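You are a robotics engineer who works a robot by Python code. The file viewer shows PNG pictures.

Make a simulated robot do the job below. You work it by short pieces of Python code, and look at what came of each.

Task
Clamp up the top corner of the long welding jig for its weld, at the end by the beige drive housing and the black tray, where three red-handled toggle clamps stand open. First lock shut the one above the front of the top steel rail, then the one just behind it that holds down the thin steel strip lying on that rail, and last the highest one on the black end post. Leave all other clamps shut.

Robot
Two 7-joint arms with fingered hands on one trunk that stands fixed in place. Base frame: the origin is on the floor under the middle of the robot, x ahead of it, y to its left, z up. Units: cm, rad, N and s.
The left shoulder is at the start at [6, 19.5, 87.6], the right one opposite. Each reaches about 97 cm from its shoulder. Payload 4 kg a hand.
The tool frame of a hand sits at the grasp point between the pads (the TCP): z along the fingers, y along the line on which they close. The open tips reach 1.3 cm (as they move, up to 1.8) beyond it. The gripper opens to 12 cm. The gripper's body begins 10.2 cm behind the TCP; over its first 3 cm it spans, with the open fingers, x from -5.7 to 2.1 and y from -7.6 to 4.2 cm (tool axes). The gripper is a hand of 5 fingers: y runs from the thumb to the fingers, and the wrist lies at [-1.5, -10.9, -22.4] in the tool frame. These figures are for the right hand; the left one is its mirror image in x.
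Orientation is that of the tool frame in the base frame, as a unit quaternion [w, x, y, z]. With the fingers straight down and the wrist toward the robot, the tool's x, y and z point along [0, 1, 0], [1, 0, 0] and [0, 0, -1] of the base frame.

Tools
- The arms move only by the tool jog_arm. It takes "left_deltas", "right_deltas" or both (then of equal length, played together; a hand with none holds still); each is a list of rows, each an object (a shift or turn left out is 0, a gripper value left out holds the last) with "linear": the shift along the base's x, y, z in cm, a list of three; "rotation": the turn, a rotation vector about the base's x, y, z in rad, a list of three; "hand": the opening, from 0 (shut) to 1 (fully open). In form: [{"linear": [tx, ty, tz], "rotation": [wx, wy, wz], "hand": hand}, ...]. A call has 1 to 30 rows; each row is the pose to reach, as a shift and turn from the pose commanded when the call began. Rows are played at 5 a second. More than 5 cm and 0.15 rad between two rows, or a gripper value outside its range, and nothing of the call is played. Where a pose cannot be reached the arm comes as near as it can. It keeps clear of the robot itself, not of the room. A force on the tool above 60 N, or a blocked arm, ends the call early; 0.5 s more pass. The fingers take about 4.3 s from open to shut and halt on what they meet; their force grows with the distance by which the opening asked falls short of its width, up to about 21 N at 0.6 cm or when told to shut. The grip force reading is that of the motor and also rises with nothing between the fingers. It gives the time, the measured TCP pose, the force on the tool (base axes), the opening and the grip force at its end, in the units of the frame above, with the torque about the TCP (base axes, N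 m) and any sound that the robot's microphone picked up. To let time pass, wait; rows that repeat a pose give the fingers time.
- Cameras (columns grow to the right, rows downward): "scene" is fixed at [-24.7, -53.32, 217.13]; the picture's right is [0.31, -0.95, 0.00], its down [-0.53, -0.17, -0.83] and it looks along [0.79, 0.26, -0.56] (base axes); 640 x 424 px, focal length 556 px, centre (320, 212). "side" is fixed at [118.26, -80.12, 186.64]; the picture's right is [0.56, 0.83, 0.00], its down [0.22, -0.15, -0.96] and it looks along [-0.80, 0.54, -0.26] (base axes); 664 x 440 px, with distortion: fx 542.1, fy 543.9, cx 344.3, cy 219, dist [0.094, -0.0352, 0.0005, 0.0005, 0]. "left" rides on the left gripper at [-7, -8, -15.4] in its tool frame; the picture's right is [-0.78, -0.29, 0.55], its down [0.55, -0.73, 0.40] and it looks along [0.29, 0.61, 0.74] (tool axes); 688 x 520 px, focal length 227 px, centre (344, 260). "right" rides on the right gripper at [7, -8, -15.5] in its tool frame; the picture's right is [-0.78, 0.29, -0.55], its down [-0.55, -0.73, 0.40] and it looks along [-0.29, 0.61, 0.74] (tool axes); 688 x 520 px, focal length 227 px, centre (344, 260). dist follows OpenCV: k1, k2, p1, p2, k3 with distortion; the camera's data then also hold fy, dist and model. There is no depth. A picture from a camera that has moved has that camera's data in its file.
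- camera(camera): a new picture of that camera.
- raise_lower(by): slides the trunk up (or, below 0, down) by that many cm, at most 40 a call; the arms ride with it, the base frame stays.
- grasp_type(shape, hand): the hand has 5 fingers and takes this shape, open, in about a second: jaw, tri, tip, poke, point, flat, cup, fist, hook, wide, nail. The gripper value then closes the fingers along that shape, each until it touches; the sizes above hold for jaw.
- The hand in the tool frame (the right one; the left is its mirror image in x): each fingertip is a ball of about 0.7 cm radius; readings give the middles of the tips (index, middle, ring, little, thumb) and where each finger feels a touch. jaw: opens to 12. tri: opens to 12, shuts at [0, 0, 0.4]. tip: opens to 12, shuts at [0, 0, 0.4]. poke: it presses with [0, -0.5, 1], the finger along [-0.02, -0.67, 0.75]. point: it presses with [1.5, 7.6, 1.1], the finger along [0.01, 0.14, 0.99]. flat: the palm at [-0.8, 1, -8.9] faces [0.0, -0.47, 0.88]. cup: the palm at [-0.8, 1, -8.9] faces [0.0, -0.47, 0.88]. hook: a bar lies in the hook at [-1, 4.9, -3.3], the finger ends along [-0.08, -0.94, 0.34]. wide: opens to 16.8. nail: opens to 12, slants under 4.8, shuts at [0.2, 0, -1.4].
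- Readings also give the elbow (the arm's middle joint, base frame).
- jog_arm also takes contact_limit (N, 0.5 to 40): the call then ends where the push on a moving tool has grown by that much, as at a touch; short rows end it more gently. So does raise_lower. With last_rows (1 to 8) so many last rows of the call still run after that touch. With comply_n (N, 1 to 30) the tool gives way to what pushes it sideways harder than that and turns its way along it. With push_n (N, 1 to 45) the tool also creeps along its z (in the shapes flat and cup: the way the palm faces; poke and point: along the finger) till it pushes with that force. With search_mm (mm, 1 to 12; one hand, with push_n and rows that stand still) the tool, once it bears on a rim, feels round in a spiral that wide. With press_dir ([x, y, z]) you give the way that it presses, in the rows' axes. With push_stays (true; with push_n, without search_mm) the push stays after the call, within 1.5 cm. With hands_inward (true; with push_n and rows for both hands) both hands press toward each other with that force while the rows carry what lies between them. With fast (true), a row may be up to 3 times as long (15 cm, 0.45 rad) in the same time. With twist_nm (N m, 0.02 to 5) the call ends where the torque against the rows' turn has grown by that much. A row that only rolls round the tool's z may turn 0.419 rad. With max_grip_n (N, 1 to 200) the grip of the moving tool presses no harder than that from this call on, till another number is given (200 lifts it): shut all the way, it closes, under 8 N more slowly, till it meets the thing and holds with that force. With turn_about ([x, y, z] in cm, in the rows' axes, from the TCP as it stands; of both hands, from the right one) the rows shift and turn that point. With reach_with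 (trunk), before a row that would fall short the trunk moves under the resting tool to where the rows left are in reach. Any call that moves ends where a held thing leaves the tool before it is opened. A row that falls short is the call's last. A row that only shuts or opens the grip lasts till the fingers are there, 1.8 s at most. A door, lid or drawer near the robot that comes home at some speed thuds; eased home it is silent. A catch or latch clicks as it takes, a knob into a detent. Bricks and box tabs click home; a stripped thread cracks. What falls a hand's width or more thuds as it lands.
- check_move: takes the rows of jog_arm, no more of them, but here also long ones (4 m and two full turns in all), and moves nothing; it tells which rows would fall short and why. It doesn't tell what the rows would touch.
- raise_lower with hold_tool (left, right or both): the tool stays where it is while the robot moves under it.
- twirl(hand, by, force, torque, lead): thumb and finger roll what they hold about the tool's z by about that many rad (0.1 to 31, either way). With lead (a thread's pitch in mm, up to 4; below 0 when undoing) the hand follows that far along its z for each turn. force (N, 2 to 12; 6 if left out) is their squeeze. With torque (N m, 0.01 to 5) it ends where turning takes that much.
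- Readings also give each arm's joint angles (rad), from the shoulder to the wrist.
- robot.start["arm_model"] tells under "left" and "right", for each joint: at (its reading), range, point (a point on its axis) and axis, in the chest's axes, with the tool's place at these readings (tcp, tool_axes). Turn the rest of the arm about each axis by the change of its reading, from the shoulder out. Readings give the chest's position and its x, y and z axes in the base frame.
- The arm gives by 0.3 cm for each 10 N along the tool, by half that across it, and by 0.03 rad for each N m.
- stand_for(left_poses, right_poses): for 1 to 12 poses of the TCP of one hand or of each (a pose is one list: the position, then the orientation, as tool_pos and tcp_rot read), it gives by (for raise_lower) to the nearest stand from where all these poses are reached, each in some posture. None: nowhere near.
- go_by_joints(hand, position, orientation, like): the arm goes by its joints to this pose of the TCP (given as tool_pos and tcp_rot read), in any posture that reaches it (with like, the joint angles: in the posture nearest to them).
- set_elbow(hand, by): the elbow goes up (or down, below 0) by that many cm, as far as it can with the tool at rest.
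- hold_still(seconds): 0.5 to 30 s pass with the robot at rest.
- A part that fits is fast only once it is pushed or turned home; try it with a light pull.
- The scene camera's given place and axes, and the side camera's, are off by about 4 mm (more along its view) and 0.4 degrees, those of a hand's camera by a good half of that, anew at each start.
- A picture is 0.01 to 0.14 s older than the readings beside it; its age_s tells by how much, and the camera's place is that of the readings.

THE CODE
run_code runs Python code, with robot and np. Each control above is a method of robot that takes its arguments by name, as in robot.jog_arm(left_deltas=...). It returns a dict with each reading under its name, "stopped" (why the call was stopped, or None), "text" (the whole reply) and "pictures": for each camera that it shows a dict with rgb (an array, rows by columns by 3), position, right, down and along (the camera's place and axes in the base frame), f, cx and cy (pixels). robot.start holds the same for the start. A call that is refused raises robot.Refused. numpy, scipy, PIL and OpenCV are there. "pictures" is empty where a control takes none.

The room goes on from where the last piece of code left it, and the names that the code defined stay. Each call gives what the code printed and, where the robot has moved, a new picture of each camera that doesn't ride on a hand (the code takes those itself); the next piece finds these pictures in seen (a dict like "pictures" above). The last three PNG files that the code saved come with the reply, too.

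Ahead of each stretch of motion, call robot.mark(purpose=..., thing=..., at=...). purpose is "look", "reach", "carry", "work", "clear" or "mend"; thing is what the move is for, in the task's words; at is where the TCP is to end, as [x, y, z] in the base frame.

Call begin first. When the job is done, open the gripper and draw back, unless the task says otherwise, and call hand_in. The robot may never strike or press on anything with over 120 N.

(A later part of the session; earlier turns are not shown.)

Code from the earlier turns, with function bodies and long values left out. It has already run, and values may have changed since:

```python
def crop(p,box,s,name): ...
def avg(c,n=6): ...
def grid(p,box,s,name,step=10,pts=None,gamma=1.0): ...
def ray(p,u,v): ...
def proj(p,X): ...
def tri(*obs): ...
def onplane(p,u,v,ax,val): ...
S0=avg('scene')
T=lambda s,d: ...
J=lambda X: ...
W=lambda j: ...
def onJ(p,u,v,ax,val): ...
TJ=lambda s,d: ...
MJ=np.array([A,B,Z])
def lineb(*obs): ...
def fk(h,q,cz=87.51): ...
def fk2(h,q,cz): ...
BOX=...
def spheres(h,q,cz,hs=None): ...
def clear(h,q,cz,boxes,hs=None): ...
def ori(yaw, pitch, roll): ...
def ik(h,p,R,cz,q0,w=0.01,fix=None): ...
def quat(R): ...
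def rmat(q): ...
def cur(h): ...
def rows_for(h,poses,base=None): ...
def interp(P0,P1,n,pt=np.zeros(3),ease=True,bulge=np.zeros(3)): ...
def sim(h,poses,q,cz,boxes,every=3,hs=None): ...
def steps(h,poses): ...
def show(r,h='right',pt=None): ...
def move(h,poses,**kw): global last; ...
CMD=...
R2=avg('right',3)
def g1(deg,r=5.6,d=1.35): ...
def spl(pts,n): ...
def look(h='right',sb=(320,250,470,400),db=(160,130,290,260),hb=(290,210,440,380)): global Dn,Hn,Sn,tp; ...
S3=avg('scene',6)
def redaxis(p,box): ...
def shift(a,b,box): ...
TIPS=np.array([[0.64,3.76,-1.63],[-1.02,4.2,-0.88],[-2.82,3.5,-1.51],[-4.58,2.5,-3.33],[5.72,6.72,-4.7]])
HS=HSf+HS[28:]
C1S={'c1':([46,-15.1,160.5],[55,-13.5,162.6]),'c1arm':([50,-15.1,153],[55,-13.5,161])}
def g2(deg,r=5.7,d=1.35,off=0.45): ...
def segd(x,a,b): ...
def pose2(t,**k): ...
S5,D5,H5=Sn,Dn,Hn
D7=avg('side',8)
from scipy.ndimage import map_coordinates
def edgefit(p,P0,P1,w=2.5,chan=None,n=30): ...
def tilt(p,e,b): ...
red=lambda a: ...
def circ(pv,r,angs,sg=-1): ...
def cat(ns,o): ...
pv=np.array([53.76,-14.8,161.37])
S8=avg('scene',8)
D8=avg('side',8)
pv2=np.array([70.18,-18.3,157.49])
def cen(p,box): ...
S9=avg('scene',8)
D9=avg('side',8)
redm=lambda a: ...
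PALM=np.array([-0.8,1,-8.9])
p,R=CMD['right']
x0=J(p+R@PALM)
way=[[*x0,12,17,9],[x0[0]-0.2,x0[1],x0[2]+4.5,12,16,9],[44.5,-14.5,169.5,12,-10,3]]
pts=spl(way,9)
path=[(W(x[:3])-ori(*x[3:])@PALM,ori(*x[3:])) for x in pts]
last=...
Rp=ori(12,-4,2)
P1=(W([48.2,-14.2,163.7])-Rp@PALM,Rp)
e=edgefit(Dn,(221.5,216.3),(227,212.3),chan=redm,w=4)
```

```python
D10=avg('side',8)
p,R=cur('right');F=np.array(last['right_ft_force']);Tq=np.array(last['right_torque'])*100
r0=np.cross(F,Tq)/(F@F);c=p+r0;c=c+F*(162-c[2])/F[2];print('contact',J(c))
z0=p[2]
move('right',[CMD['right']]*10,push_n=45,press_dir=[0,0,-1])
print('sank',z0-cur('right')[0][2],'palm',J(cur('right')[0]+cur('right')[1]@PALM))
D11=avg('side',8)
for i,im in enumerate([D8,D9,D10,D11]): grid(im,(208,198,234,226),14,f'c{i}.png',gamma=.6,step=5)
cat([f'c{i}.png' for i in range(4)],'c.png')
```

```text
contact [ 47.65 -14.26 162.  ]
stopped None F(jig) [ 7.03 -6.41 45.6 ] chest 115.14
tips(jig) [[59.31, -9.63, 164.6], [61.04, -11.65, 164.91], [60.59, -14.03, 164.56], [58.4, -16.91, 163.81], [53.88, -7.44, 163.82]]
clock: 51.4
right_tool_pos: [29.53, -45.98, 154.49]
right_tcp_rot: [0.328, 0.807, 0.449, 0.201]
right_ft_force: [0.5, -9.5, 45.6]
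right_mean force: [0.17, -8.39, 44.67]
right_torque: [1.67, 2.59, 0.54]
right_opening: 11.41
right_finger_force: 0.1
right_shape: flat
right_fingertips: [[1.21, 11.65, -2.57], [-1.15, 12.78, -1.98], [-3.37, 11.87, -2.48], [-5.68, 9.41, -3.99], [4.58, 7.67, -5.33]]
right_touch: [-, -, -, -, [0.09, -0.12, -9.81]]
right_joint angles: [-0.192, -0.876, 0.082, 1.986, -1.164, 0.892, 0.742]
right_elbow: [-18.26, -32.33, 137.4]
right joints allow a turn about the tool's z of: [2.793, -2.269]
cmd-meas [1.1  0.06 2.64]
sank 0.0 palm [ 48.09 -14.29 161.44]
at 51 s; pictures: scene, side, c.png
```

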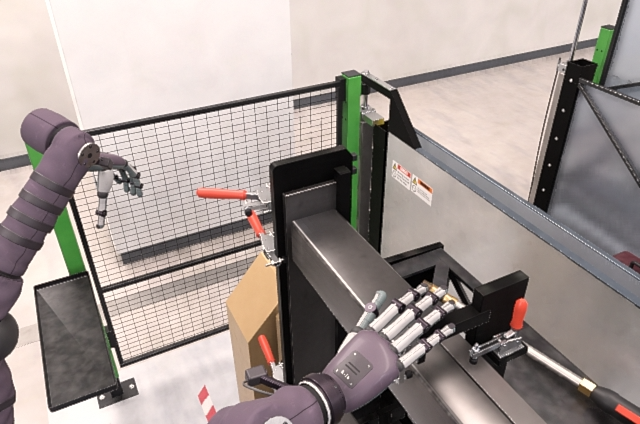

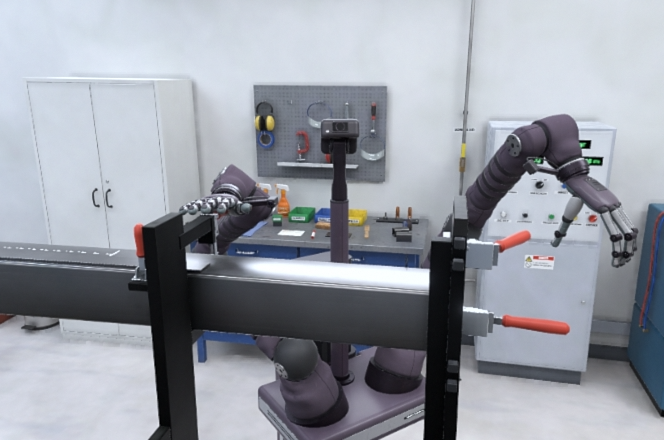

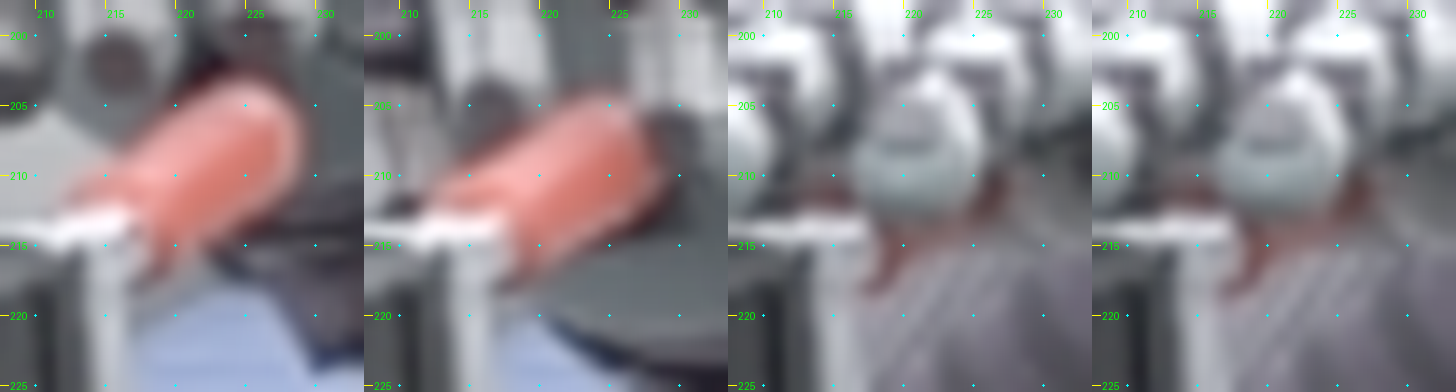

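```python
print('c2 tri',TJ((521.5,302),(138.7,227)),TJ((516.3,325),(141.1,254.5)))
p,R=CMD['right'];z0=cur('right')[0][2]
move('right',[(p+W([0.04*min(k,3),-0.03*min(k,3),-0.1*min(k,3)]),R) for k in range(1,6)],contact_limit=12)
print('sank',z0-cur('right')[0][2],'palm',J(cur('right')[0]+cur('right')[1]@PALM))
D12=avg('side',8)
for i,im in enumerate([D8,D9,D11,D12]): grid(im,(208,198,234,226),14,f'c{i}.png',gamma=.6,step=5)
cat([f'c{i}.png' for i in range(4)],'c.png')
```

```text
c2 tri (array([ 70.05, -18.22, 164.37]), 0.1) (array([ 70.06, -18.34, 160.11]), 0.05)
stopped None F(jig) [ 7.74 -5.85 50.5 ] chest 115.14
tips(jig) [[59.33, -9.58, 164.4], [61.08, -11.59, 164.72], [60.63, -13.98, 164.37], [58.45, -16.87, 163.64], [53.89, -7.42, 163.65]]
clock: 52.6
right_tool_pos: [29.49, -45.98, 154.34]
right_tcp_rot: [0.325, 0.806, 0.452, 0.199]
right_ft_force: [1.4, -9.6, 50.5]
right_mean force: [0.47, -9.37, 51.52]
right_torque: [1.78, 2.83, 0.54]
right_opening: 11.41
right_finger_force: 0.1
right_shape: flat
right_fingertips: [[1.21, 11.65, -2.57], [-1.15, 12.78, -1.98], [-3.37, 11.87, -2.48], [-5.68, 9.41, -3.99], [4.58, 7.67, -5.33]]
right_touch: [-, -, -, -, [0.11, -0.05, -9.85]]
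right_joint angles: [-0.197, -0.874, 0.082, 1.981, -1.154, 0.901, 0.73]
right_elbow: [-18.33, -32.41, 137.77]
right joints allow a turn about the tool's z of: [2.967, -2.443]
cmd-meas [ 1.25 -0.01  2.49]
sank 0.15000000000000568 palm [ 48.12 -14.32 161.34]
at 53 s; pictures: scene, side, c.png
```

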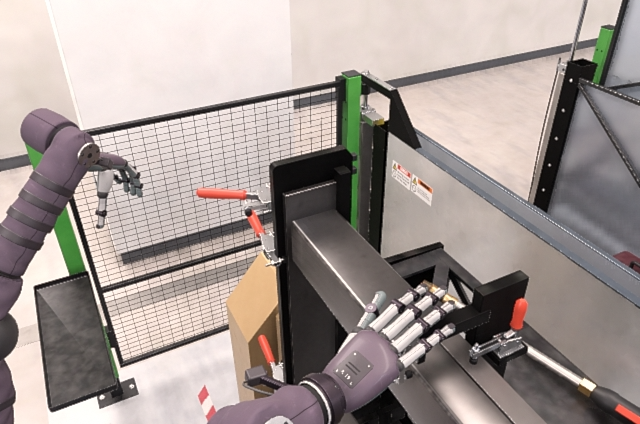

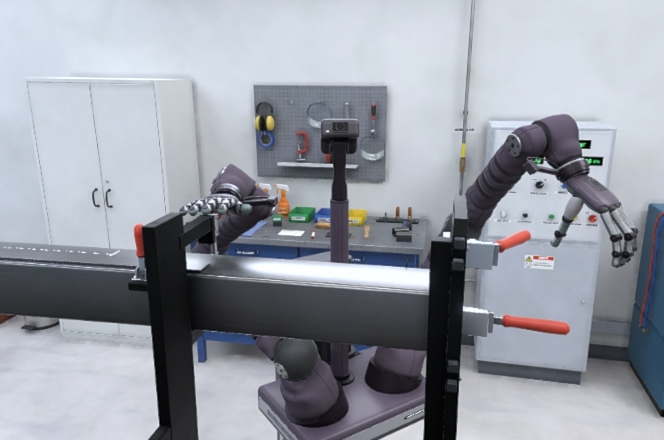

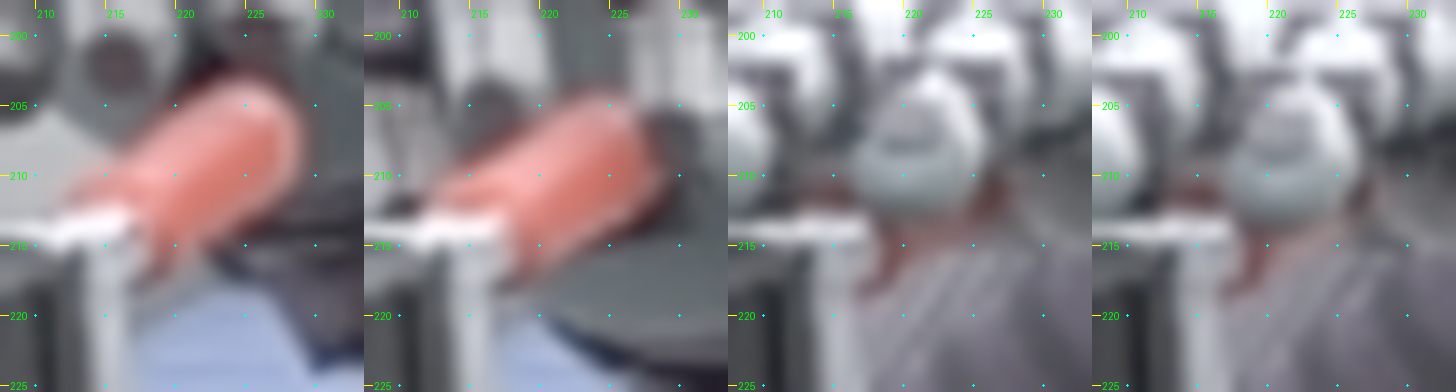

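```python
D12=avg('side',20);H12=avg('right',8)
pts=[W(pv+r*np.array([-np.sin(np.radians(t)),0,np.cos(np.radians(t))])) for t in (85,90) for r in (2.6,6)]
print([proj(D12,x).round(2) for x in pts])
for nm,im in [('0N',D7),('0N',D8),('45 fingers',D9),('44 palm',D10),('45 palm',D11),('51 palm',D12)]:
    a=im['rgb'].astype(float);m=(a[...,0]-a[...,2])/(a[...,0]+a[...,2])
    print(nm);
    for u in (218,222,224): print('   ',u,m[211:222,u])
for i,im in enumerate([Hn,H12]): grid(im,(345,240,425,345),9,f'a{i}.png',gamma=.7)
cat(['a0.png','a1.png'],'a.png')
```

```text
[array([216.23, 214.14]), array([223.66, 208.07]), array([216.33, 215.34]), array([223.87, 210.76])]
code37:6: RuntimeWarning: invalid value encountered in divide
  a=im['rgb'].astype(float);m=(a[...,0]-a[...,2])/(a[...,0]+a[...,2])
0N
    218 [ 0.23  0.28  0.23  0.19  0.15  0.11  0.07  0.01 -0.06 -0.11 -0.15]
    222 [ 0.4   0.41  0.37  0.3   0.22  0.07 -0.04 -0.12 -0.17 -0.2  -0.21]
    224 [ 0.41  0.35  0.27  0.24  0.15 -0.06 -0.16 -0.16 -0.18 -0.21 -0.22]
0N
    218 [ 0.32  0.31  0.26  0.23  0.16  0.1   0.08  0.   -0.06 -0.11 -0.15]
    222 [ 0.47  0.46  0.41  0.32  0.24  0.07 -0.04 -0.11 -0.16 -0.19 -0.21]
    224 [ 0.46  0.39  0.32  0.27  0.12 -0.06 -0.18 -0.16 -0.18 -0.22 -0.22]
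45 fingers
    218 [ 0.3   0.32  0.26  0.21  0.16  0.11  0.09  0.03 -0.03 -0.09 -0.14]
    222 [ 0.45  0.46  0.43  0.33  0.23  0.13 -0.01 -0.07 -0.1  -0.11 -0.25]
    224 [ 0.48  0.44  0.34  0.25  0.17 -0.01 -0.08 -0.1  -0.09 -0.08 -0.09]
44 palm
    218 [-0.08 -0.07 -0.01  0.02  0.04  0.05  0.07  0.07  0.01 -0.03 -0.05]
    222 [-0.08 -0.06  0.02  0.12  0.12  0.04 -0.01 -0.04 -0.05 -0.06 -0.05]
    224 [-0.04  0.01  0.09  0.11  0.06 -0.   -0.04 -0.05 -0.05 -0.06 -0.06]
45 palm
    218 [-0.07 -0.05  0.01  0.03  0.05  0.05  0.07  0.08  0.01 -0.03 -0.05]
    222 [-0.08 -0.05  0.06  0.14  0.13  0.06 -0.   -0.03 -0.05 -0.06 -0.06]
    224 [-0.03  0.03  0.11  0.13  0.07  0.   -0.04 -0.06 -0.05 -0.05 -0.06]
51 palm
    218 [-0.06 -0.04 -0.02  0.01  0.03  0.05  0.07  0.08  0.02 -0.03 -0.05]
    222 [-0.08 -0.08 -0.04  0.05  0.08  0.06  0.   -0.03 -0.05 -0.05 -0.06]
    224 [-0.07 -0.04  0.02  0.06  0.05  0.   -0.03 -0.05 -0.05 -0.06 -0.06]
at 53 s; pictures: a.png
```

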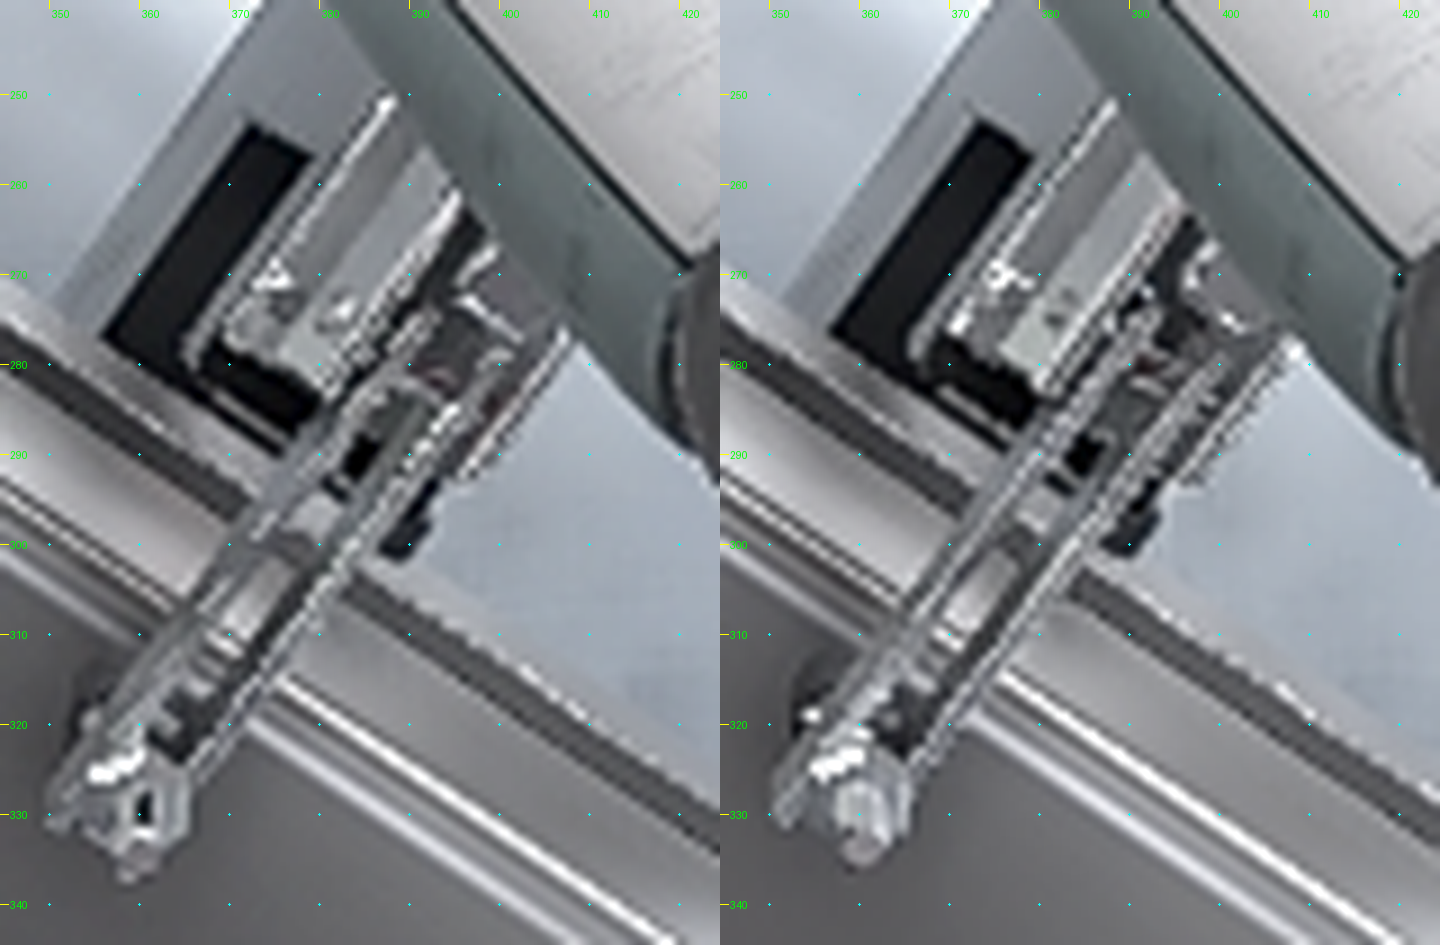

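```python
p,R=CMD['right'];z0=cur('right')[0][2]
move('right',[(p+W([0.05*min(k,2),-0.05*min(k,2),-0.12*min(k,2)]),R) for k in range(1,4)])
print('sank',z0-cur('right')[0][2],'palm',J(cur('right')[0]+cur('right')[1]@PALM))
p,R=CMD['right']
robot.mark(purpose='clear',thing='toggle clamp above the front of the top rail',at=[float(x) for x in cur('right')[0]+W([-3,0,8])])
move('right',interp((p,R),(p+W([-4,0,9.5]),R),6,bulge=W([1,0,0])))
CMD['right']=cur('right')
look(sb=(345,315,435,395),db=(180,170,260,260),hb=(280,240,440,400))
e=edgefit(Dn,(221.5,216.3),(227,212.3),chan=redm,w=4);print('side',((e[0]+e[1])/2).round(2))
pts=[W(pv+r*np.array([-np.sin(np.radians(t)),0,np.cos(np.radians(t))])) for t in (85,90) for r in (2.6,5,7.35)]
for i,im in enumerate([D7,Dn]): grid(im,(205,195,240,230),16,f'c{i}.png',gamma=.8,step=5,pts=pts)
cat([f'c{i}.png' for i in range(2)],'c.png')
```

```text
stopped None F(jig) [ 6.46 -6.27 53.3 ] chest 115.15
tips(jig) [[59.38, -9.61, 164.53], [61.12, -11.62, 164.86], [60.68, -14.01, 164.52], [58.49, -16.9, 163.8], [53.95, -7.44, 163.74]]
clock: 53.3
right_tool_pos: [29.51, -46.09, 154.45]
right_tcp_rot: [0.328, 0.806, 0.452, 0.197]
right_ft_force: [0.2, -9.0, 53.3]
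right_torque: [1.77, 2.95, 0.48]
right_opening: 11.41
right_finger_force: 0.1
right_shape: flat
right_fingertips: [[1.21, 11.65, -2.57], [-1.15, 12.78, -1.98], [-3.37, 11.87, -2.48], [-5.68, 9.41, -3.99], [4.58, 7.67, -5.33]]
right_joint angles: [-0.197, -0.874, 0.08, 1.983, -1.159, 0.899, 0.724]
right_elbow: [-18.09, -32.44, 137.25]
right joints allow a turn about the tool's z of: [2.967, -2.443]
cmd-meas [ 1.25 -0.04  2.14]
sank -0.10999999999998522 palm [ 48.17 -14.34 161.43]
stopped None F(jig) [-0.35  0.5   0.7 ] chest 115.1
tips(jig) [[55.77, -10.42, 172.67], [57.47, -12.43, 172.99], [56.97, -14.8, 172.56], [54.76, -17.6, 171.62], [50.52, -8.0, 171.5]]
clock: 55.7
right_tool_pos: [27.21, -44.25, 162.07]
right_tcp_rot: [0.358, 0.801, 0.431, 0.212]
right_ft_force: [0.1, 0.6, 0.7]
right_torque: [-0.03, -0.01, -0.03]
right_opening: 0.01
right_finger_force: 0.0
right_shape: flat
right_fingertips: [[1.16, 11.67, -2.66], [-1.15, 12.78, -1.98], [-3.37, 11.87, -2.48], [-5.68, 9.41, -3.99], [4.58, 7.67, -5.33]]
right_joint angles: [-0.171, -0.805, 0.209, 1.791, -1.155, 1.005, 0.707]
right_elbow: [-16.67, -31.76, 139.47]
right joints allow a turn about the tool's z of: [2.094, -1.92]
cmd-meas [0.18 0.26 4.02]
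side [224.25 214.29]
at 56 s; pictures: scene, side, a.png, b.png, c.png
```

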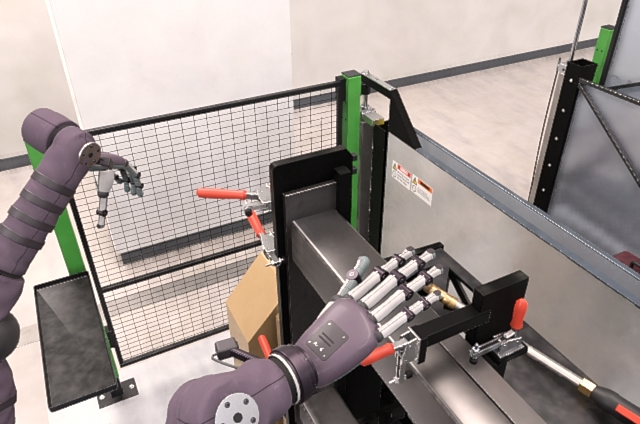

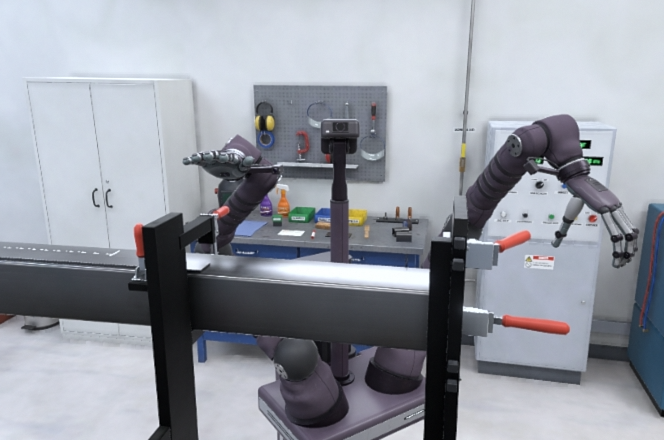

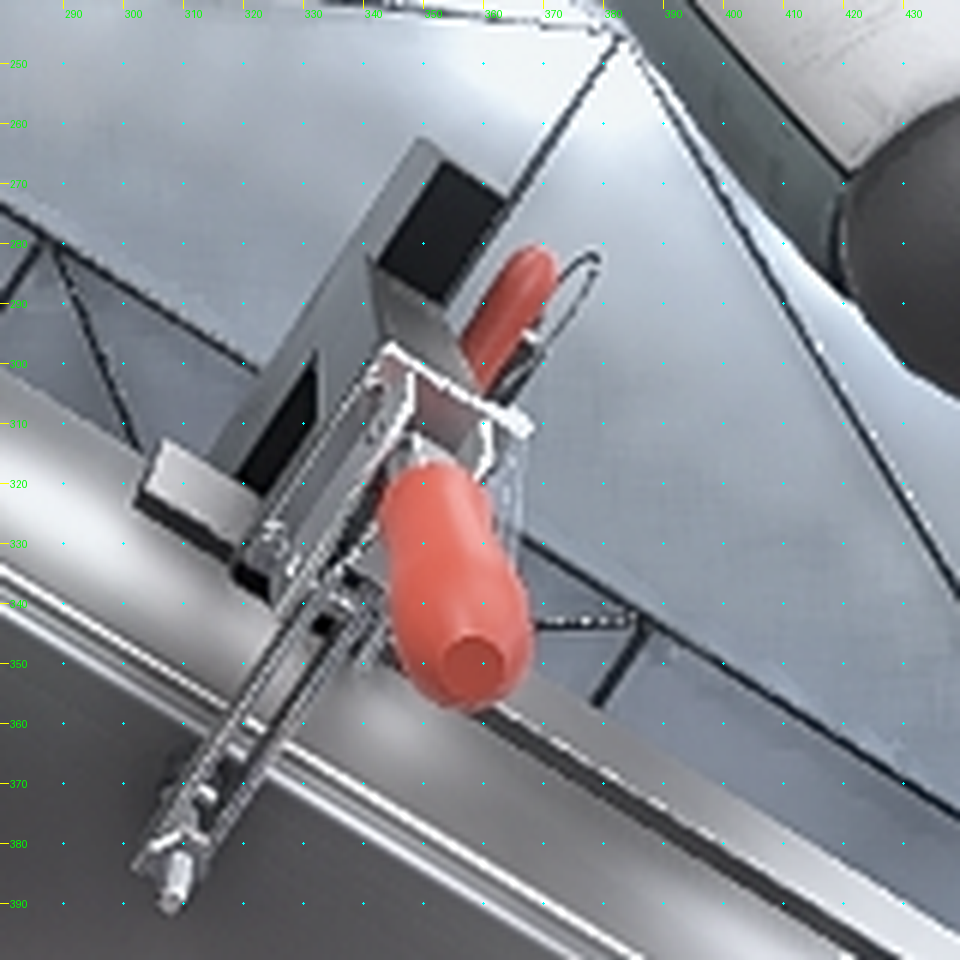

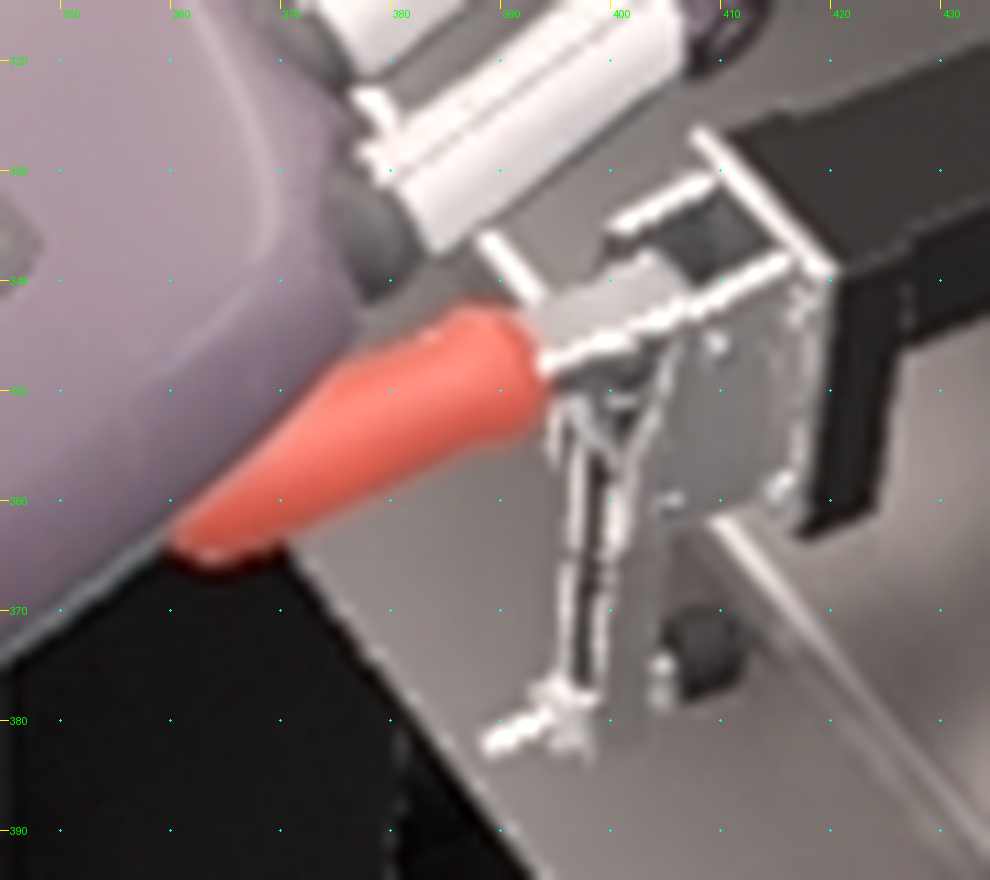

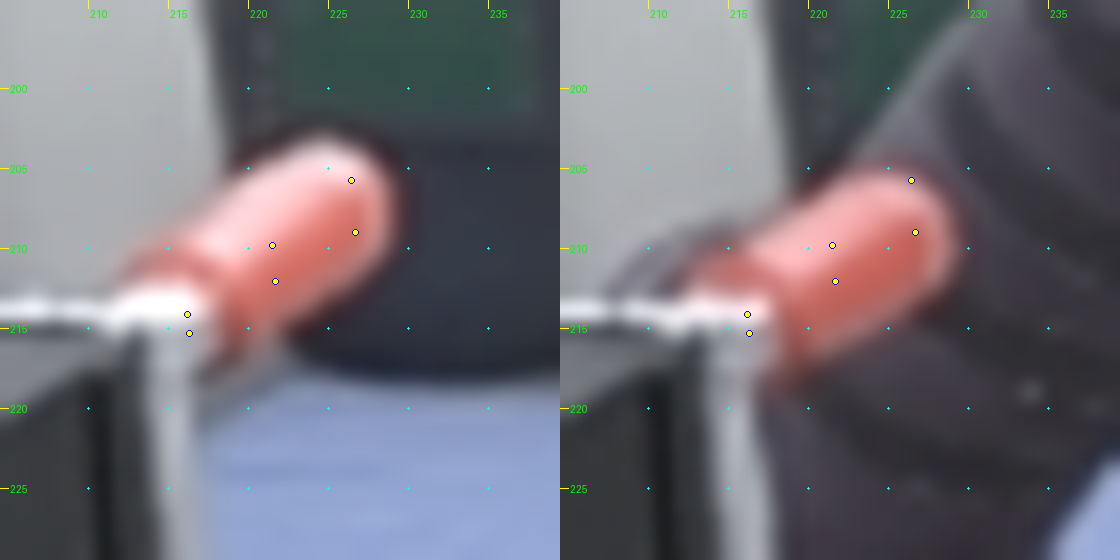

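```python
S13=avg('scene',8);D13=avg('side',8);H13=avg('right',8)
print(J(H13['position']))
t_=onJ(H13,358,350.5,0,46.2);b_=onJ(H13,352,325,0,50.75);print(t_,b_,np.degrees(np.arctan2(b_[0]-t_[0],t_[2]-b_[2])))
print('plate top',onJ(H13,355.5,304,0,54.75))
print('scene steel',shift(S5,S13,(392,339,404,349)),'pad',shift(S8,S13,(402,367,414,381)),'c2',shift(S8,S13,(505,292,532,332)))
for nm,im in [('first',S5),('now',S13)]:
    print(nm,'lower edge',[x.round(2) for x in edgefit(im,(372,362),(384,356),chan=redm,w=3.5)[:2]])
print('px per 5 deg',[ (proj(S5,W(pv+r*np.array([-1,0,0])))-proj(S5,W(pv+r*np.array([-np.sin(1.4835),0,np.cos(1.4835)])))).round(2) for r in (3.5,5.6)])
for nm,im in [('first',D7),('now',D13)]:
    a=im['rgb'].astype(float)[198:222,220:232];m=np.clip((a[...,0]-100)/60,0,1)*(a[...,0]-a[...,2]>8);yy,xx=np.mgrid[198:222,220:232];print(nm,(m*xx).sum()/m.sum(),(m*yy).sum()/m.sum(),m.sum())
grid(H13,(325,285,385,365),13,'a.png',gamma=.8,step=5)
```

```text
[ 32.56  -9.07 166.29]
[ 46.2  -14.05 161.7 ] [ 50.75 -14.09 161.7 ] 90.0
plate top [ 54.75 -14.29 162.66]
scene steel (0.91, array([0.1 , 0.51])) pad (0.964, array([-0.27,  0.17])) c2 (0.996, array([0.06, 0.01]))
first lower edge [array([371.56, 361.12]), array([383.72, 355.45])]
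now lower edge [array([372.18, 362.36]), array([384.22, 356.44])]
px per 5 deg [array([-0.24,  1.65]), array([-0.34,  2.65])]
first 223.59243527508093 208.9019012944984 82.39999999999999
now 223.70457460453184 210.2387772552373 77.96666666666667
at 56 s; pictures: a.png
```

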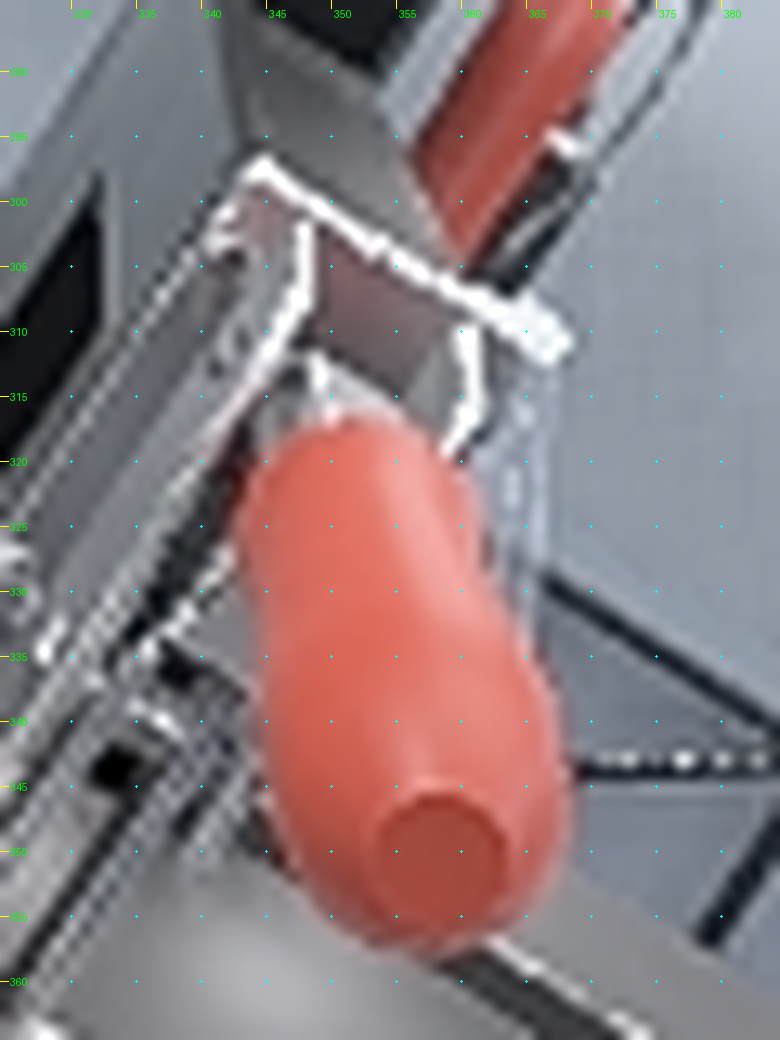

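```python
FT=np.array(last['right_fingertips'])
HF=[]
for i,t in enumerate(FT[:4]):
    mcp=np.array([[1.3,-0.9,-2.9,-4.7][i],3.4 if i<3 else 2.5,-7.4 if i<3 else -7.8])
    for s in np.linspace(0,1,6):HF.append((mcp+(t-mcp)*s,.85))
HF+=HS[28:]
PALML=PALM*[-1,1,1]
PV3=np.array([52.45,33.4,157.95])
def pose3(t,gap=0.5,r=12.6):
    # t: handle angle from +b toward -a
    s=np.clip((55-t)/59,0,1);R=ori(28-36*s,33,0);n=R@np.array([0,-0.47,0.88]);tt=np.radians(t)
    ball=W(PV3+r*np.array([-np.sin(tt),np.cos(tt),0]))
    return ball-gap*n-R@PALML,R
CMD['left']=cur('left');ql=np.array(last['left_joint angles'])
P3=pose3(55);pre3=(P3[0]-W([3.4,3.4,0]),P3[1])
pathL=interp(CMD['left'],pre3,16,pt=PALML)
BOX['c4']=([51,24,144.5],[57,47,147.5]);BOX['c3body']=([51,28,156],[57,36,160])
C3O={'c3arm':([47,28,157],[53,33.5,159])}
print(steps('left',pathL))
q=sim('left',pathL,ql,115.1,{**BOX,**C3O},2,hs=HF)
def hd(p,R,t):
    tt=np.radians(t);return round(min(segd(MJ@(p+R@(c*[-1,1,1])),PV3,PV3+12.7*np.array([-np.sin(tt),np.cos(tt),0]))-rr-.85 for c,rr in HF),1)
print([float(hd(p,R,55)) for p,R in pathL])
ts=np.linspace(55,-8,8);arc=[pose3(t) for t in ts]
sim('left',arc,q,115.1,BOX,1,hs=HF);print([float(hd(*P_,t)) for P_,t in zip(arc,ts)])
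p,R=CMD['right'];Rb=ori(12,10,2);pathR=interp((p,R),(p+W([-15,0,-2]),Rb),16)
sim('right',pathR,np.array(last['right_joint angles']),115.1,{**BOX,**C1S},5,hs=HF)
print(robot.check_move(left_deltas=rows_for('left',pathL+arc),right_deltas=rows_for('right',pathR+[pathR[-1]]*8))['text'])
```

```text
(np.float64(1.9416739025334364), 0.11862879688266216)
0 [-0.4   0.35  0.29  0.76 -0.73  1.56  0.34] 0.0 [ -2.56  30.84 147.44] {}
2 [-0.39  0.2   0.27  1.07 -0.73  1.29  0.45] 0.0 [ -7.58  29.57 148.58] {}
4 [-0.39  0.08  0.26  1.36 -0.82  0.98  0.61] 0.0 [-11.63  28.18 149.01] {}
6 [-0.39 -0.    0.25  1.62 -1.09  0.67  0.9 ] 0.0 [-14.48  27.17 149.  ] {}
8 [-0.35 -0.04  0.22  1.81 -1.73  0.42  1.51] 0.01 [-15.77  26.86 148.86] {}
10 [-0.34 -0.02  0.14  1.86 -2.54  0.42  2.26] 0.01 [-15.2   27.43 148.81] {'hand': (6.3, 'c3arm')}
12 [ 0.67  0.13  1.24  1.87 -2.84  0.65  2.4 ] 0.09 [-13.58  31.73 147.55] {'hand': (3.8, 'c3arm')}
14 [ 0.57  0.47  1.44  1.86 -2.84  0.9   2.  ] 2.34 [ -9.47  40.5  142.52] {'hand': (3.0, 'c3arm')}
15 [ 0.44  0.32  1.22  1.84 -2.84  0.9   2.18] 3.55 [ -9.78  36.28 145.5 ] {'hand': (3.0, 'c3arm')}
[12.2, 11.1, 9.8, 8.4, 6.9, 5.2, 3.6, 2.0, 0.6, 0.0, 0.5, 1.3, 2.0, 2.3, 2.4, 2.4]
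0 [ 0.17  0.35  0.9   1.69 -2.84  0.82  2.22] 4.49 [ -6.64  35.71 145.71] {'hand': (2.7, 'c3body')}
1 [ 0.31  1.3   1.97  1.61 -2.84  0.78  0.94] 4.87 [  6.91  48.49 122.83] {'hand': (3.9, 'c3body')}
2 [ 0.01  1.7   2.42  1.57 -2.84  0.76  0.31] 3.0 [ 17.42  41.09 114.27] {'hand': (3.2, 'c3body')}
3 [-0.1   1.77  2.55  1.51 -2.84  0.72  0.19] 0.79 [ 19.95  37.72 113.59] {'hand': (2.3, 'c3body')}
4 [-0.1   1.74  2.54  1.45 -2.73  0.66  0.15] 0.0 [ 19.83  37.95 114.28] {'hand': (2.4, 'c3body'), 'wrist': (7.6, 'c4')}
5 [-0.08  1.7   2.51  1.36 -2.53  0.59  0.07] 0.0 [ 19.25  38.79 115.53] {'hand': (2.6, 'c3body'), 'wrist': (5.8, 'c4')}
6 [-0.08  1.65  2.49  1.27 -2.3   0.54 -0.06] 0.0 [ 18.77  39.34 117.12] {'hand': (2.5, 'c3body'), 'wrist': (3.9, 'c4')}
7 [-0.1   1.61  2.48  1.17 -2.13  0.51 -0.18] 0.0 [ 18.79  39.11 118.72] {'hand': (2.3, 'c3body'), 'wrist': (2.1, 'c4')}
[-1.7, -1.7, -1.7, -1.7, -1.9, -2.0, -1.7, -1.8]
0 [-0.17 -0.82  0.21  1.8  -1.16  1.    0.71] 0.0 [ 10.01 -34.47 139.22] {'hand': (4.6, 'c1')}
5 [-0.16 -0.94  0.29  1.93 -1.18  0.99  0.78] 0.0 [  7.02 -35.86 136.43] {'hand': (6.1, 'c1')}
10 [-0.15 -1.07  0.38  2.04 -1.19  0.99  0.84] 0.0 [  3.92 -37.07 132.78] {}
15 [-0.16 -1.16  0.46  2.11 -1.18  1.    0.88] 0.0 [  2.12 -37.66 130.13] {}
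every row is in reach
left fingertips at the last pose, as now bent (base frame): [[75.2, -13.7, 163.2], [76.6, -12.7, 163.2], [77.6, -11.3, 163.3], [77.7, -8.9, 163.6], [74.9, -12.4, 149.9]]
right fingertips at the last pose, as now bent (base frame): [[19.6, -34.6, 171.7], [19.2, -37.1, 172.4], [17.3, -38.5, 171.7], [14.1, -39.0, 170.1], [17.9, -29.3, 169.4]]
at 56 s; pictures: scene, side
```

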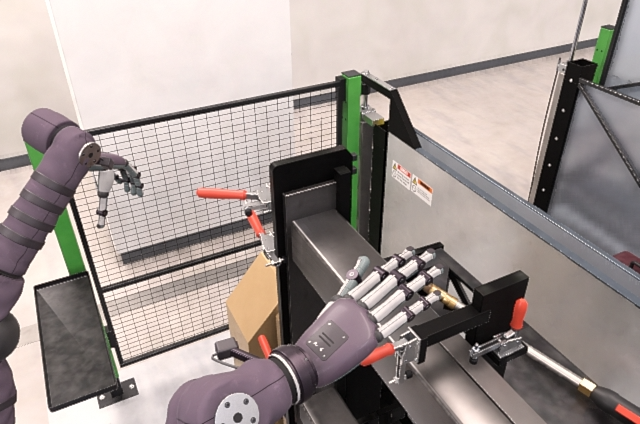

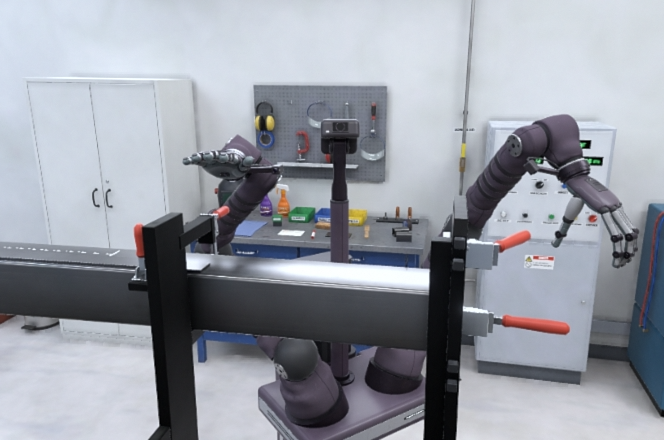

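```python
HK=[]
for i,x in enumerate([1.2,-0.9,-2.9,-4.8]):
    mcp=np.array([x,3.4 if i<3 else 2.5,-7.4 if i<3 else -7.8]);pip=mcp+[0,0.1,[4.6,5,4.8,4][i]];dip=pip+[0,-2.9,-0.3];t=dip+[0,-0.8,-2]
    for c in [mcp,(mcp+pip)/2,pip,(pip+dip)/2,dip,t]:HK.append((c,.95))
for c in [[1.5,-2,-9],[1.5,-2.5,-6],[0,-1.5,-3.5]]:HK.append((np.array(c,float),1.4))
HK+=HS[32:]
K=np.array([1.9,3.5,-2.5])
def k3(t,r=11,d=1.7):
    tt=np.radians(t);return PV3+r*np.array([-np.sin(tt),np.cos(tt),0])-d*np.array([np.cos(tt),np.sin(tt),0])
for ypr in [(15,-10,-80),(20,-15,-70)]:
    R3=ori(*ypr);print(ypr)
    pre3=(W(k3(55)-[4,1.5,0])-R3@K,R3)
    pathL=interp(CMD['left'],pre3,16,pt=K,bulge=W([-1.5,-1,0]));print(steps('left',pathL))
    q=sim('left',pathL,ql,115.1,{**BOX,**C3O},3,hs=HK)
    def hd(p,R,t):
        tt=np.radians(t);return round(min(segd(MJ@(p+R@(c*[-1,1,1])),PV3,PV3+12.7*np.array([-np.sin(tt),np.cos(tt),0]))-rr-.85 for c,rr in HK),1)
    print([float(hd(p,R,55)) for p,R in pathL])
    ts=np.linspace(55,-10,8);arc=[(W(k3(t))-R3@K,R3) for t in ts]
    sim('left',arc,q,115.1,BOX,2,hs=HK);print([float(hd(*P_,t)) for P_,t in zip(arc,ts)])
    print(robot.check_move(left_deltas=rows_for('left',pathL+arc),right_deltas=rows_for('right',pathR+[pathR[-1]]*8))['text'].split('\n')[0])
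```

```text
(15, -10, -80)
(np.float64(2.092114807811868), 0.10668110551611289)
0 [-0.41  0.4   0.3   0.65 -0.72  1.65  0.34] 0.0 [ -1.04  31.01 147.01] {}
3 [-0.4   0.24  0.3   0.89 -0.58  1.49  0.58] 0.0 [ -6.27  29.79 148.41] {}
6 [-0.4   0.08  0.3   1.14 -0.45  1.24  0.87] 0.0 [-11.53  28.02 149.07] {}
9 [-0.41 -0.04  0.32  1.39 -0.42  0.94  1.19] 0.0 [-15.62  26.39 149.01] {}
12 [-0.4  -0.1   0.38  1.6  -0.54  0.64  1.57] 0.0 [-17.75  25.32 148.8 ] {}
15 [-0.32 -0.12  0.47  1.74 -0.81  0.44  2.01] 0.0 [-18.21  24.73 148.81] {'hand': (7.9, 'c3arm')}
[15.4, 15.3, 14.4, 13.1, 11.7, 10.3, 8.9, 7.5, 6.4, 5.4, 4.6, 4.1, 3.7, 3.4, 3.4, 3.5]
0 [-0.32 -0.    0.47  1.65 -0.9   0.43  2.05] 0.0 [-14.46  26.6  149.15] {'hand': (7.5, 'c3body')}
2 [-0.3   0.07  0.46  1.56 -0.85  0.43  1.96] 0.0 [-11.99  27.89 149.07] {'hand': (6.8, 'c3body')}
4 [-0.3   0.17  0.47  1.45 -0.86  0.44  1.92] 0.0 [ -8.78  29.36 148.7 ] {'hand': (5.3, 'c3body')}
6 [-0.32  0.29  0.47  1.32 -0.9   0.47  1.91] 0.0 [ -5.08  30.54 147.99] {'hand': (3.3, 'c3body')}
7 [-0.35  0.34  0.47  1.26 -0.92  0.48  1.91] 0.0 [ -3.15  30.88 147.54] {'hand': (2.7, 'c3body')}
[0.1, 0.1, 0.0, -0.0, -0.1, -0.1, -0.1, -0.1]
every row is in reach
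(20, -15, -70)
(np.float64(2.0788142922729156), 0.09362449221419517)
0 [-0.41  0.4   0.3   0.66 -0.73  1.65  0.34] 0.0 [ -1.13  30.97 147.05] {}
3 [-0.41  0.24  0.3   0.91 -0.61  1.49  0.58] 0.0 [ -6.31  29.61 148.47] {}
6 [-0.43  0.09  0.3   1.15 -0.54  1.27  0.87] 0.0 [-11.15  27.92 149.12] {}
9 [-0.46 -0.01  0.33  1.38 -0.56  1.01  1.2 ] 0.0 [-14.71  26.56 149.12] {}
12 [-0.47 -0.06  0.37  1.56 -0.7   0.78  1.58] 0.0 [-16.42  25.82 148.99] {}
15 [-0.46 -0.07  0.41  1.67 -0.91  0.64  1.93] 0.0 [-16.67  25.6  148.99] {'hand': (7.4, 'c3arm')}
[15.3, 15.3, 14.4, 13.1, 11.7, 10.2, 8.7, 7.4, 6.1, 5.1, 4.3, 3.8, 3.6, 3.4, 3.3, 3.5]
0 [-0.46  0.05  0.4   1.57 -0.96  0.64  1.94] 0.0 [-12.81  26.89 149.28] {'hand': (7.0, 'c3body')}
2 [-0.43  0.12  0.39  1.48 -0.92  0.62  1.86] 0.0 [-10.37  27.85 149.16] {'hand': (6.2, 'c3body')}
4 [-0.42  0.22  0.4   1.36 -0.92  0.62  1.81] 0.0 [ -7.07  28.93 148.76] {'hand': (4.7, 'c3body')}
6 [-0.44  0.33  0.4   1.23 -0.94  0.65  1.78] 0.0 [ -3.19  29.72 147.99] {'hand': (2.8, 'c3body')}
7 [-0.45  0.39  0.41  1.15 -0.96  0.67  1.77] 0.0 [ -1.13  29.88 147.47] {'hand': (2.3, 'c3body')}
[0.1, 0.0, -0.1, -0.1, -0.2, -0.2, -0.3, -0.3]
every row is in reach
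at 56 s; pictures: scene, side
```

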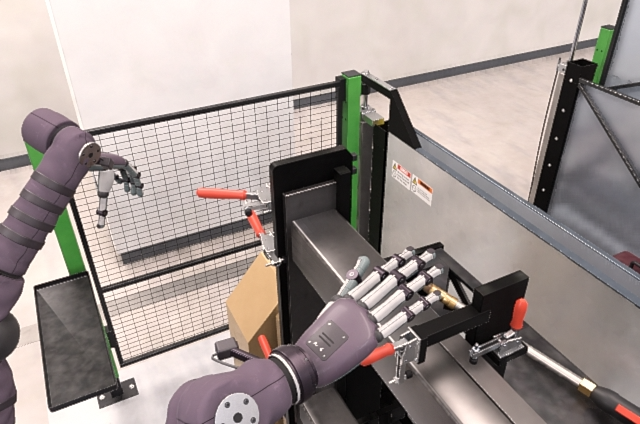

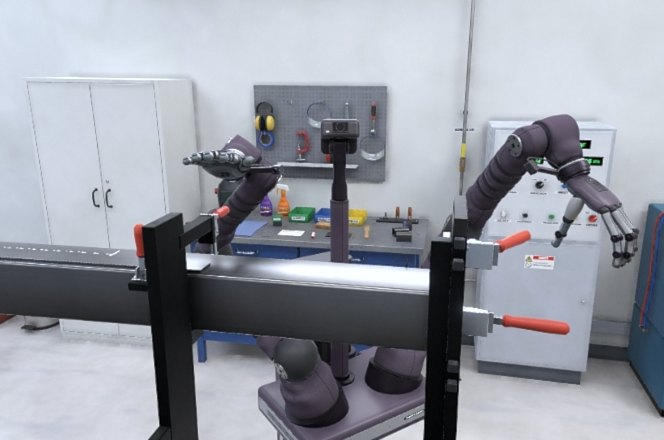

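```python
def planeimg(p,b,pvt,ang,rs,ws):
    u=np.array([np.cos(ang),0,np.sin(ang)]);n=np.array([-np.sin(ang),0,np.cos(ang)])
    X=np.array([pvt[0],b,pvt[2]])+rs[:,None,None]*u+ws[None,:,None]*n
    d=X@MJ-p['position'];c=np.stack([d@p['right'],d@p['down'],d@p['along']],-1)
    uu=p['f']*c[...,0]/c[...,2]+p['cx'];vv=p['f']*c[...,1]/c[...,2]+p['cy']
    a=(p['rgb']/255.)**2.2;g=a[...,0]-1.12*a[...,1]
    return map_coordinates(g,[vv,uu],order=1)
rs=np.linspace(3.6,6.2,14);ws=np.linspace(-2.2,2.2,221)
for nm,im,b,pvt,ang in [('c1 first',S5,-14.8,pv,175),('c1 open',S0,-14.8,pv,118.5),('c2 shut',S8,-18.3,pv2,91),('c2 shut',S13,-18.3,pv2,91),('c2 open',S0,-18.3,pv2,29)]:
    g=planeimg(im,b,pvt,np.radians(ang),rs,ws);m=np.clip(g/(0.8*np.percentile(g,80)),0,1);c=(m*ws).sum(1)/m.sum(1)
    k=np.polyfit(rs,c,1);print(nm,round(ang+np.degrees(k[0]),1),'offset',round(k[1],2),'centre angle',round(ang+np.degrees(c.mean()/rs.mean()),1))
print('bar edge',tilt(S5,edgefit(S5,(428,345.5),(462,331.5),w=2),-16),tilt(S5,edgefit(S5,(418,324.5),(438,316.3),w=2),-13.4))
def ridge(p,us,v0,sl):
    g=p['rgb'].astype(float).mean(2);o=[]
    for u in us:
        v=int(round(v0+sl*(u-us[0])));vs=np.arange(v-2,v+3);w=np.maximum(g[vs,u]-205,0)+1e-6;o.append((w*vs).sum()/w.sum())
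    k=np.polyfit(us,o,1);return [np.array([u,np.polyval(k,u)]) for u in (us[0],us[-1])]
for im in (S5,S8,S3,S9,S13): print('steel edge',tilt(im,ridge(im,np.arange(395,406),346.8,-.37),-15.3))
# hand camera: tip face relative to the base plate's top edge
print('open',onJ(R2,333.2,292,0,50.15),'now',onJ(H13,358.3,350.2,0,46.25),onJ(H13,358.3,350.2,1,-14.25))
```

```text
c1 first 176.8 offset -0.22 centre angle 174.2
c1 open 118.9 offset 0.0 centre angle 118.9
c2 shut 91.9 offset 0.02 centre angle 92.2
c2 shut 93.0 offset -0.11 centre angle 91.6
c2 open 27.5 offset 0.33 centre angle 31.4
bar edge (0.3, array([ 56.5, -16. , 160.4]), 0.08) (-0.1, array([ 56.5, -13.4, 162.1]), 0.09)
steel edge (-7.3, array([ 51.5, -15.3, 162.2]), None)
steel edge (-7.2, array([ 51.5, -15.3, 162.2]), None)
steel edge (-5.4, array([ 51.5, -15.3, 162.2]), None)
steel edge (-2.3, array([ 51.5, -15.3, 162.1]), None)
steel edge (-2.2, array([ 51.5, -15.3, 162. ]), None)
open [ 50.15 -14.23 167.95] now [ 46.25 -14.08 161.71] [ 46.72 -14.25 161.55]
at 56 s; pictures: none, as the robot has not moved
```

```python
Rg=ori(0,33,0);GP=np.array([-0.2,0,0.3])
PV1=np.array([53.65,-14.25,161.3])
def hpose(t,r=5.5):
    tt=np.radians(t);R=ori(0,33-(88-t),0);return W(PV1+r*np.array([-np.sin(tt),0,np.cos(tt)]))-R@GP,R
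Pg=hpose(88);pre=(Pg[0]-W([7,0,-0.3]),Rg)
path=interp(CMD['right'],pre,9,pt=PALM,bulge=W([-1,0,1]))
sim('right',path,np.array(last['right_joint angles']),115.1,{**BOX,**C1S},2,hs=HF)
robot.mark(purpose='reach',thing='handle of the toggle clamp above the front of the top rail, to check it with a light pull',at=[float(x) for x in Pg[0]])
move('right',path)
if not last['stopped']:
    last=robot.grasp_type(shape='jaw',hand='right');show(last)
look(sb=(260,260,460,424),db=(160,130,300,290),hb=(260,180,460,440))
```

```text
0 [-0.15 -0.84  0.22  1.84 -1.2   0.97  0.74] 0.0 [  9.28 -34.59 138.84] {'hand': (4.8, 'c1')}
2 [-0.11 -0.95  0.24  1.99 -1.35  0.86  0.89] 0.0 [  5.97 -35.27 136.58] {'hand': (6.2, 'c1')}
4 [-0.08 -1.07  0.24  2.16 -1.61  0.76  1.11] 0.0 [  2.82 -35.95 133.56] {}
6 [-0.12 -1.16  0.21  2.31 -1.93  0.76  1.34] 0.0 [  2.1  -37.45 130.5 ] {}
8 [-0.18 -1.21  0.18  2.4  -2.15  0.82  1.47] 0.0 [  2.7  -38.8  128.47] {}
stopped None F(jig) [ 0.14  0.14 -0.6 ] chest 115.11
tips(jig) [[39.18, -12.63, 173.61], [39.94, -14.94, 174.67], [39.38, -17.16, 173.79], [37.71, -19.47, 171.45], [36.23, -9.21, 169.81]]
clock: 57.8
right_tool_pos: [19.53, -38.61, 161.78]
right_tcp_rot: [0.629, 0.675, 0.283, 0.264]
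right_ft_force: [0.2, 0.0, -0.6]
right_torque: [-0.01, 0.0, 0.03]
right_opening: 0.01
right_finger_force: 0.0
right_shape: flat
right_fingertips: [[1.16, 11.67, -2.66], [-1.15, 12.78, -1.98], [-3.37, 11.87, -2.48], [-5.68, 9.41, -3.99], [4.58, 7.67, -5.33]]
right_joint angles: [-0.099, -1.225, 0.173, 2.398, -2.159, 0.747, 1.524]
right_elbow: [-25.91, -26.95, 128.59]
right joints allow a turn about the tool's z of: [1.92, -0.524]
cmd-meas [-0.16 -0.27  0.03]
stopped None F(jig) [ 0.22  0.78 -1.1 ] chest 115.11
tips(jig) [[41.95, -13.16, 168.5], [41.98, -14.83, 168.77], [41.47, -16.55, 168.92], [39.61, -18.02, 168.92], [40.98, -12.87, 155.76]]
clock: 58.7
right_tool_pos: [19.54, -38.61, 161.77]
right_tcp_rot: [0.628, 0.676, 0.284, 0.263]
right_ft_force: [0.7, 0.4, -1.1]
right_torque: [0.02, 0.02, 0.02]
right_opening: 11.43
right_finger_force: 0.0
right_shape: jaw
right_fingertips: [[0.6, 6.78, 0.43], [-1.07, 7.05, 0.43], [-2.79, 7.16, -0.09], [-4.25, 7.02, -1.95], [0.91, -6.0, 0.4]]
right_joint angles: [-0.098, -1.225, 0.173, 2.398, -2.154, 0.745, 1.52]
right_elbow: [-25.91, -26.95, 128.59]
at 60 s; pictures: scene, side, a.png, b.png, c.png
```

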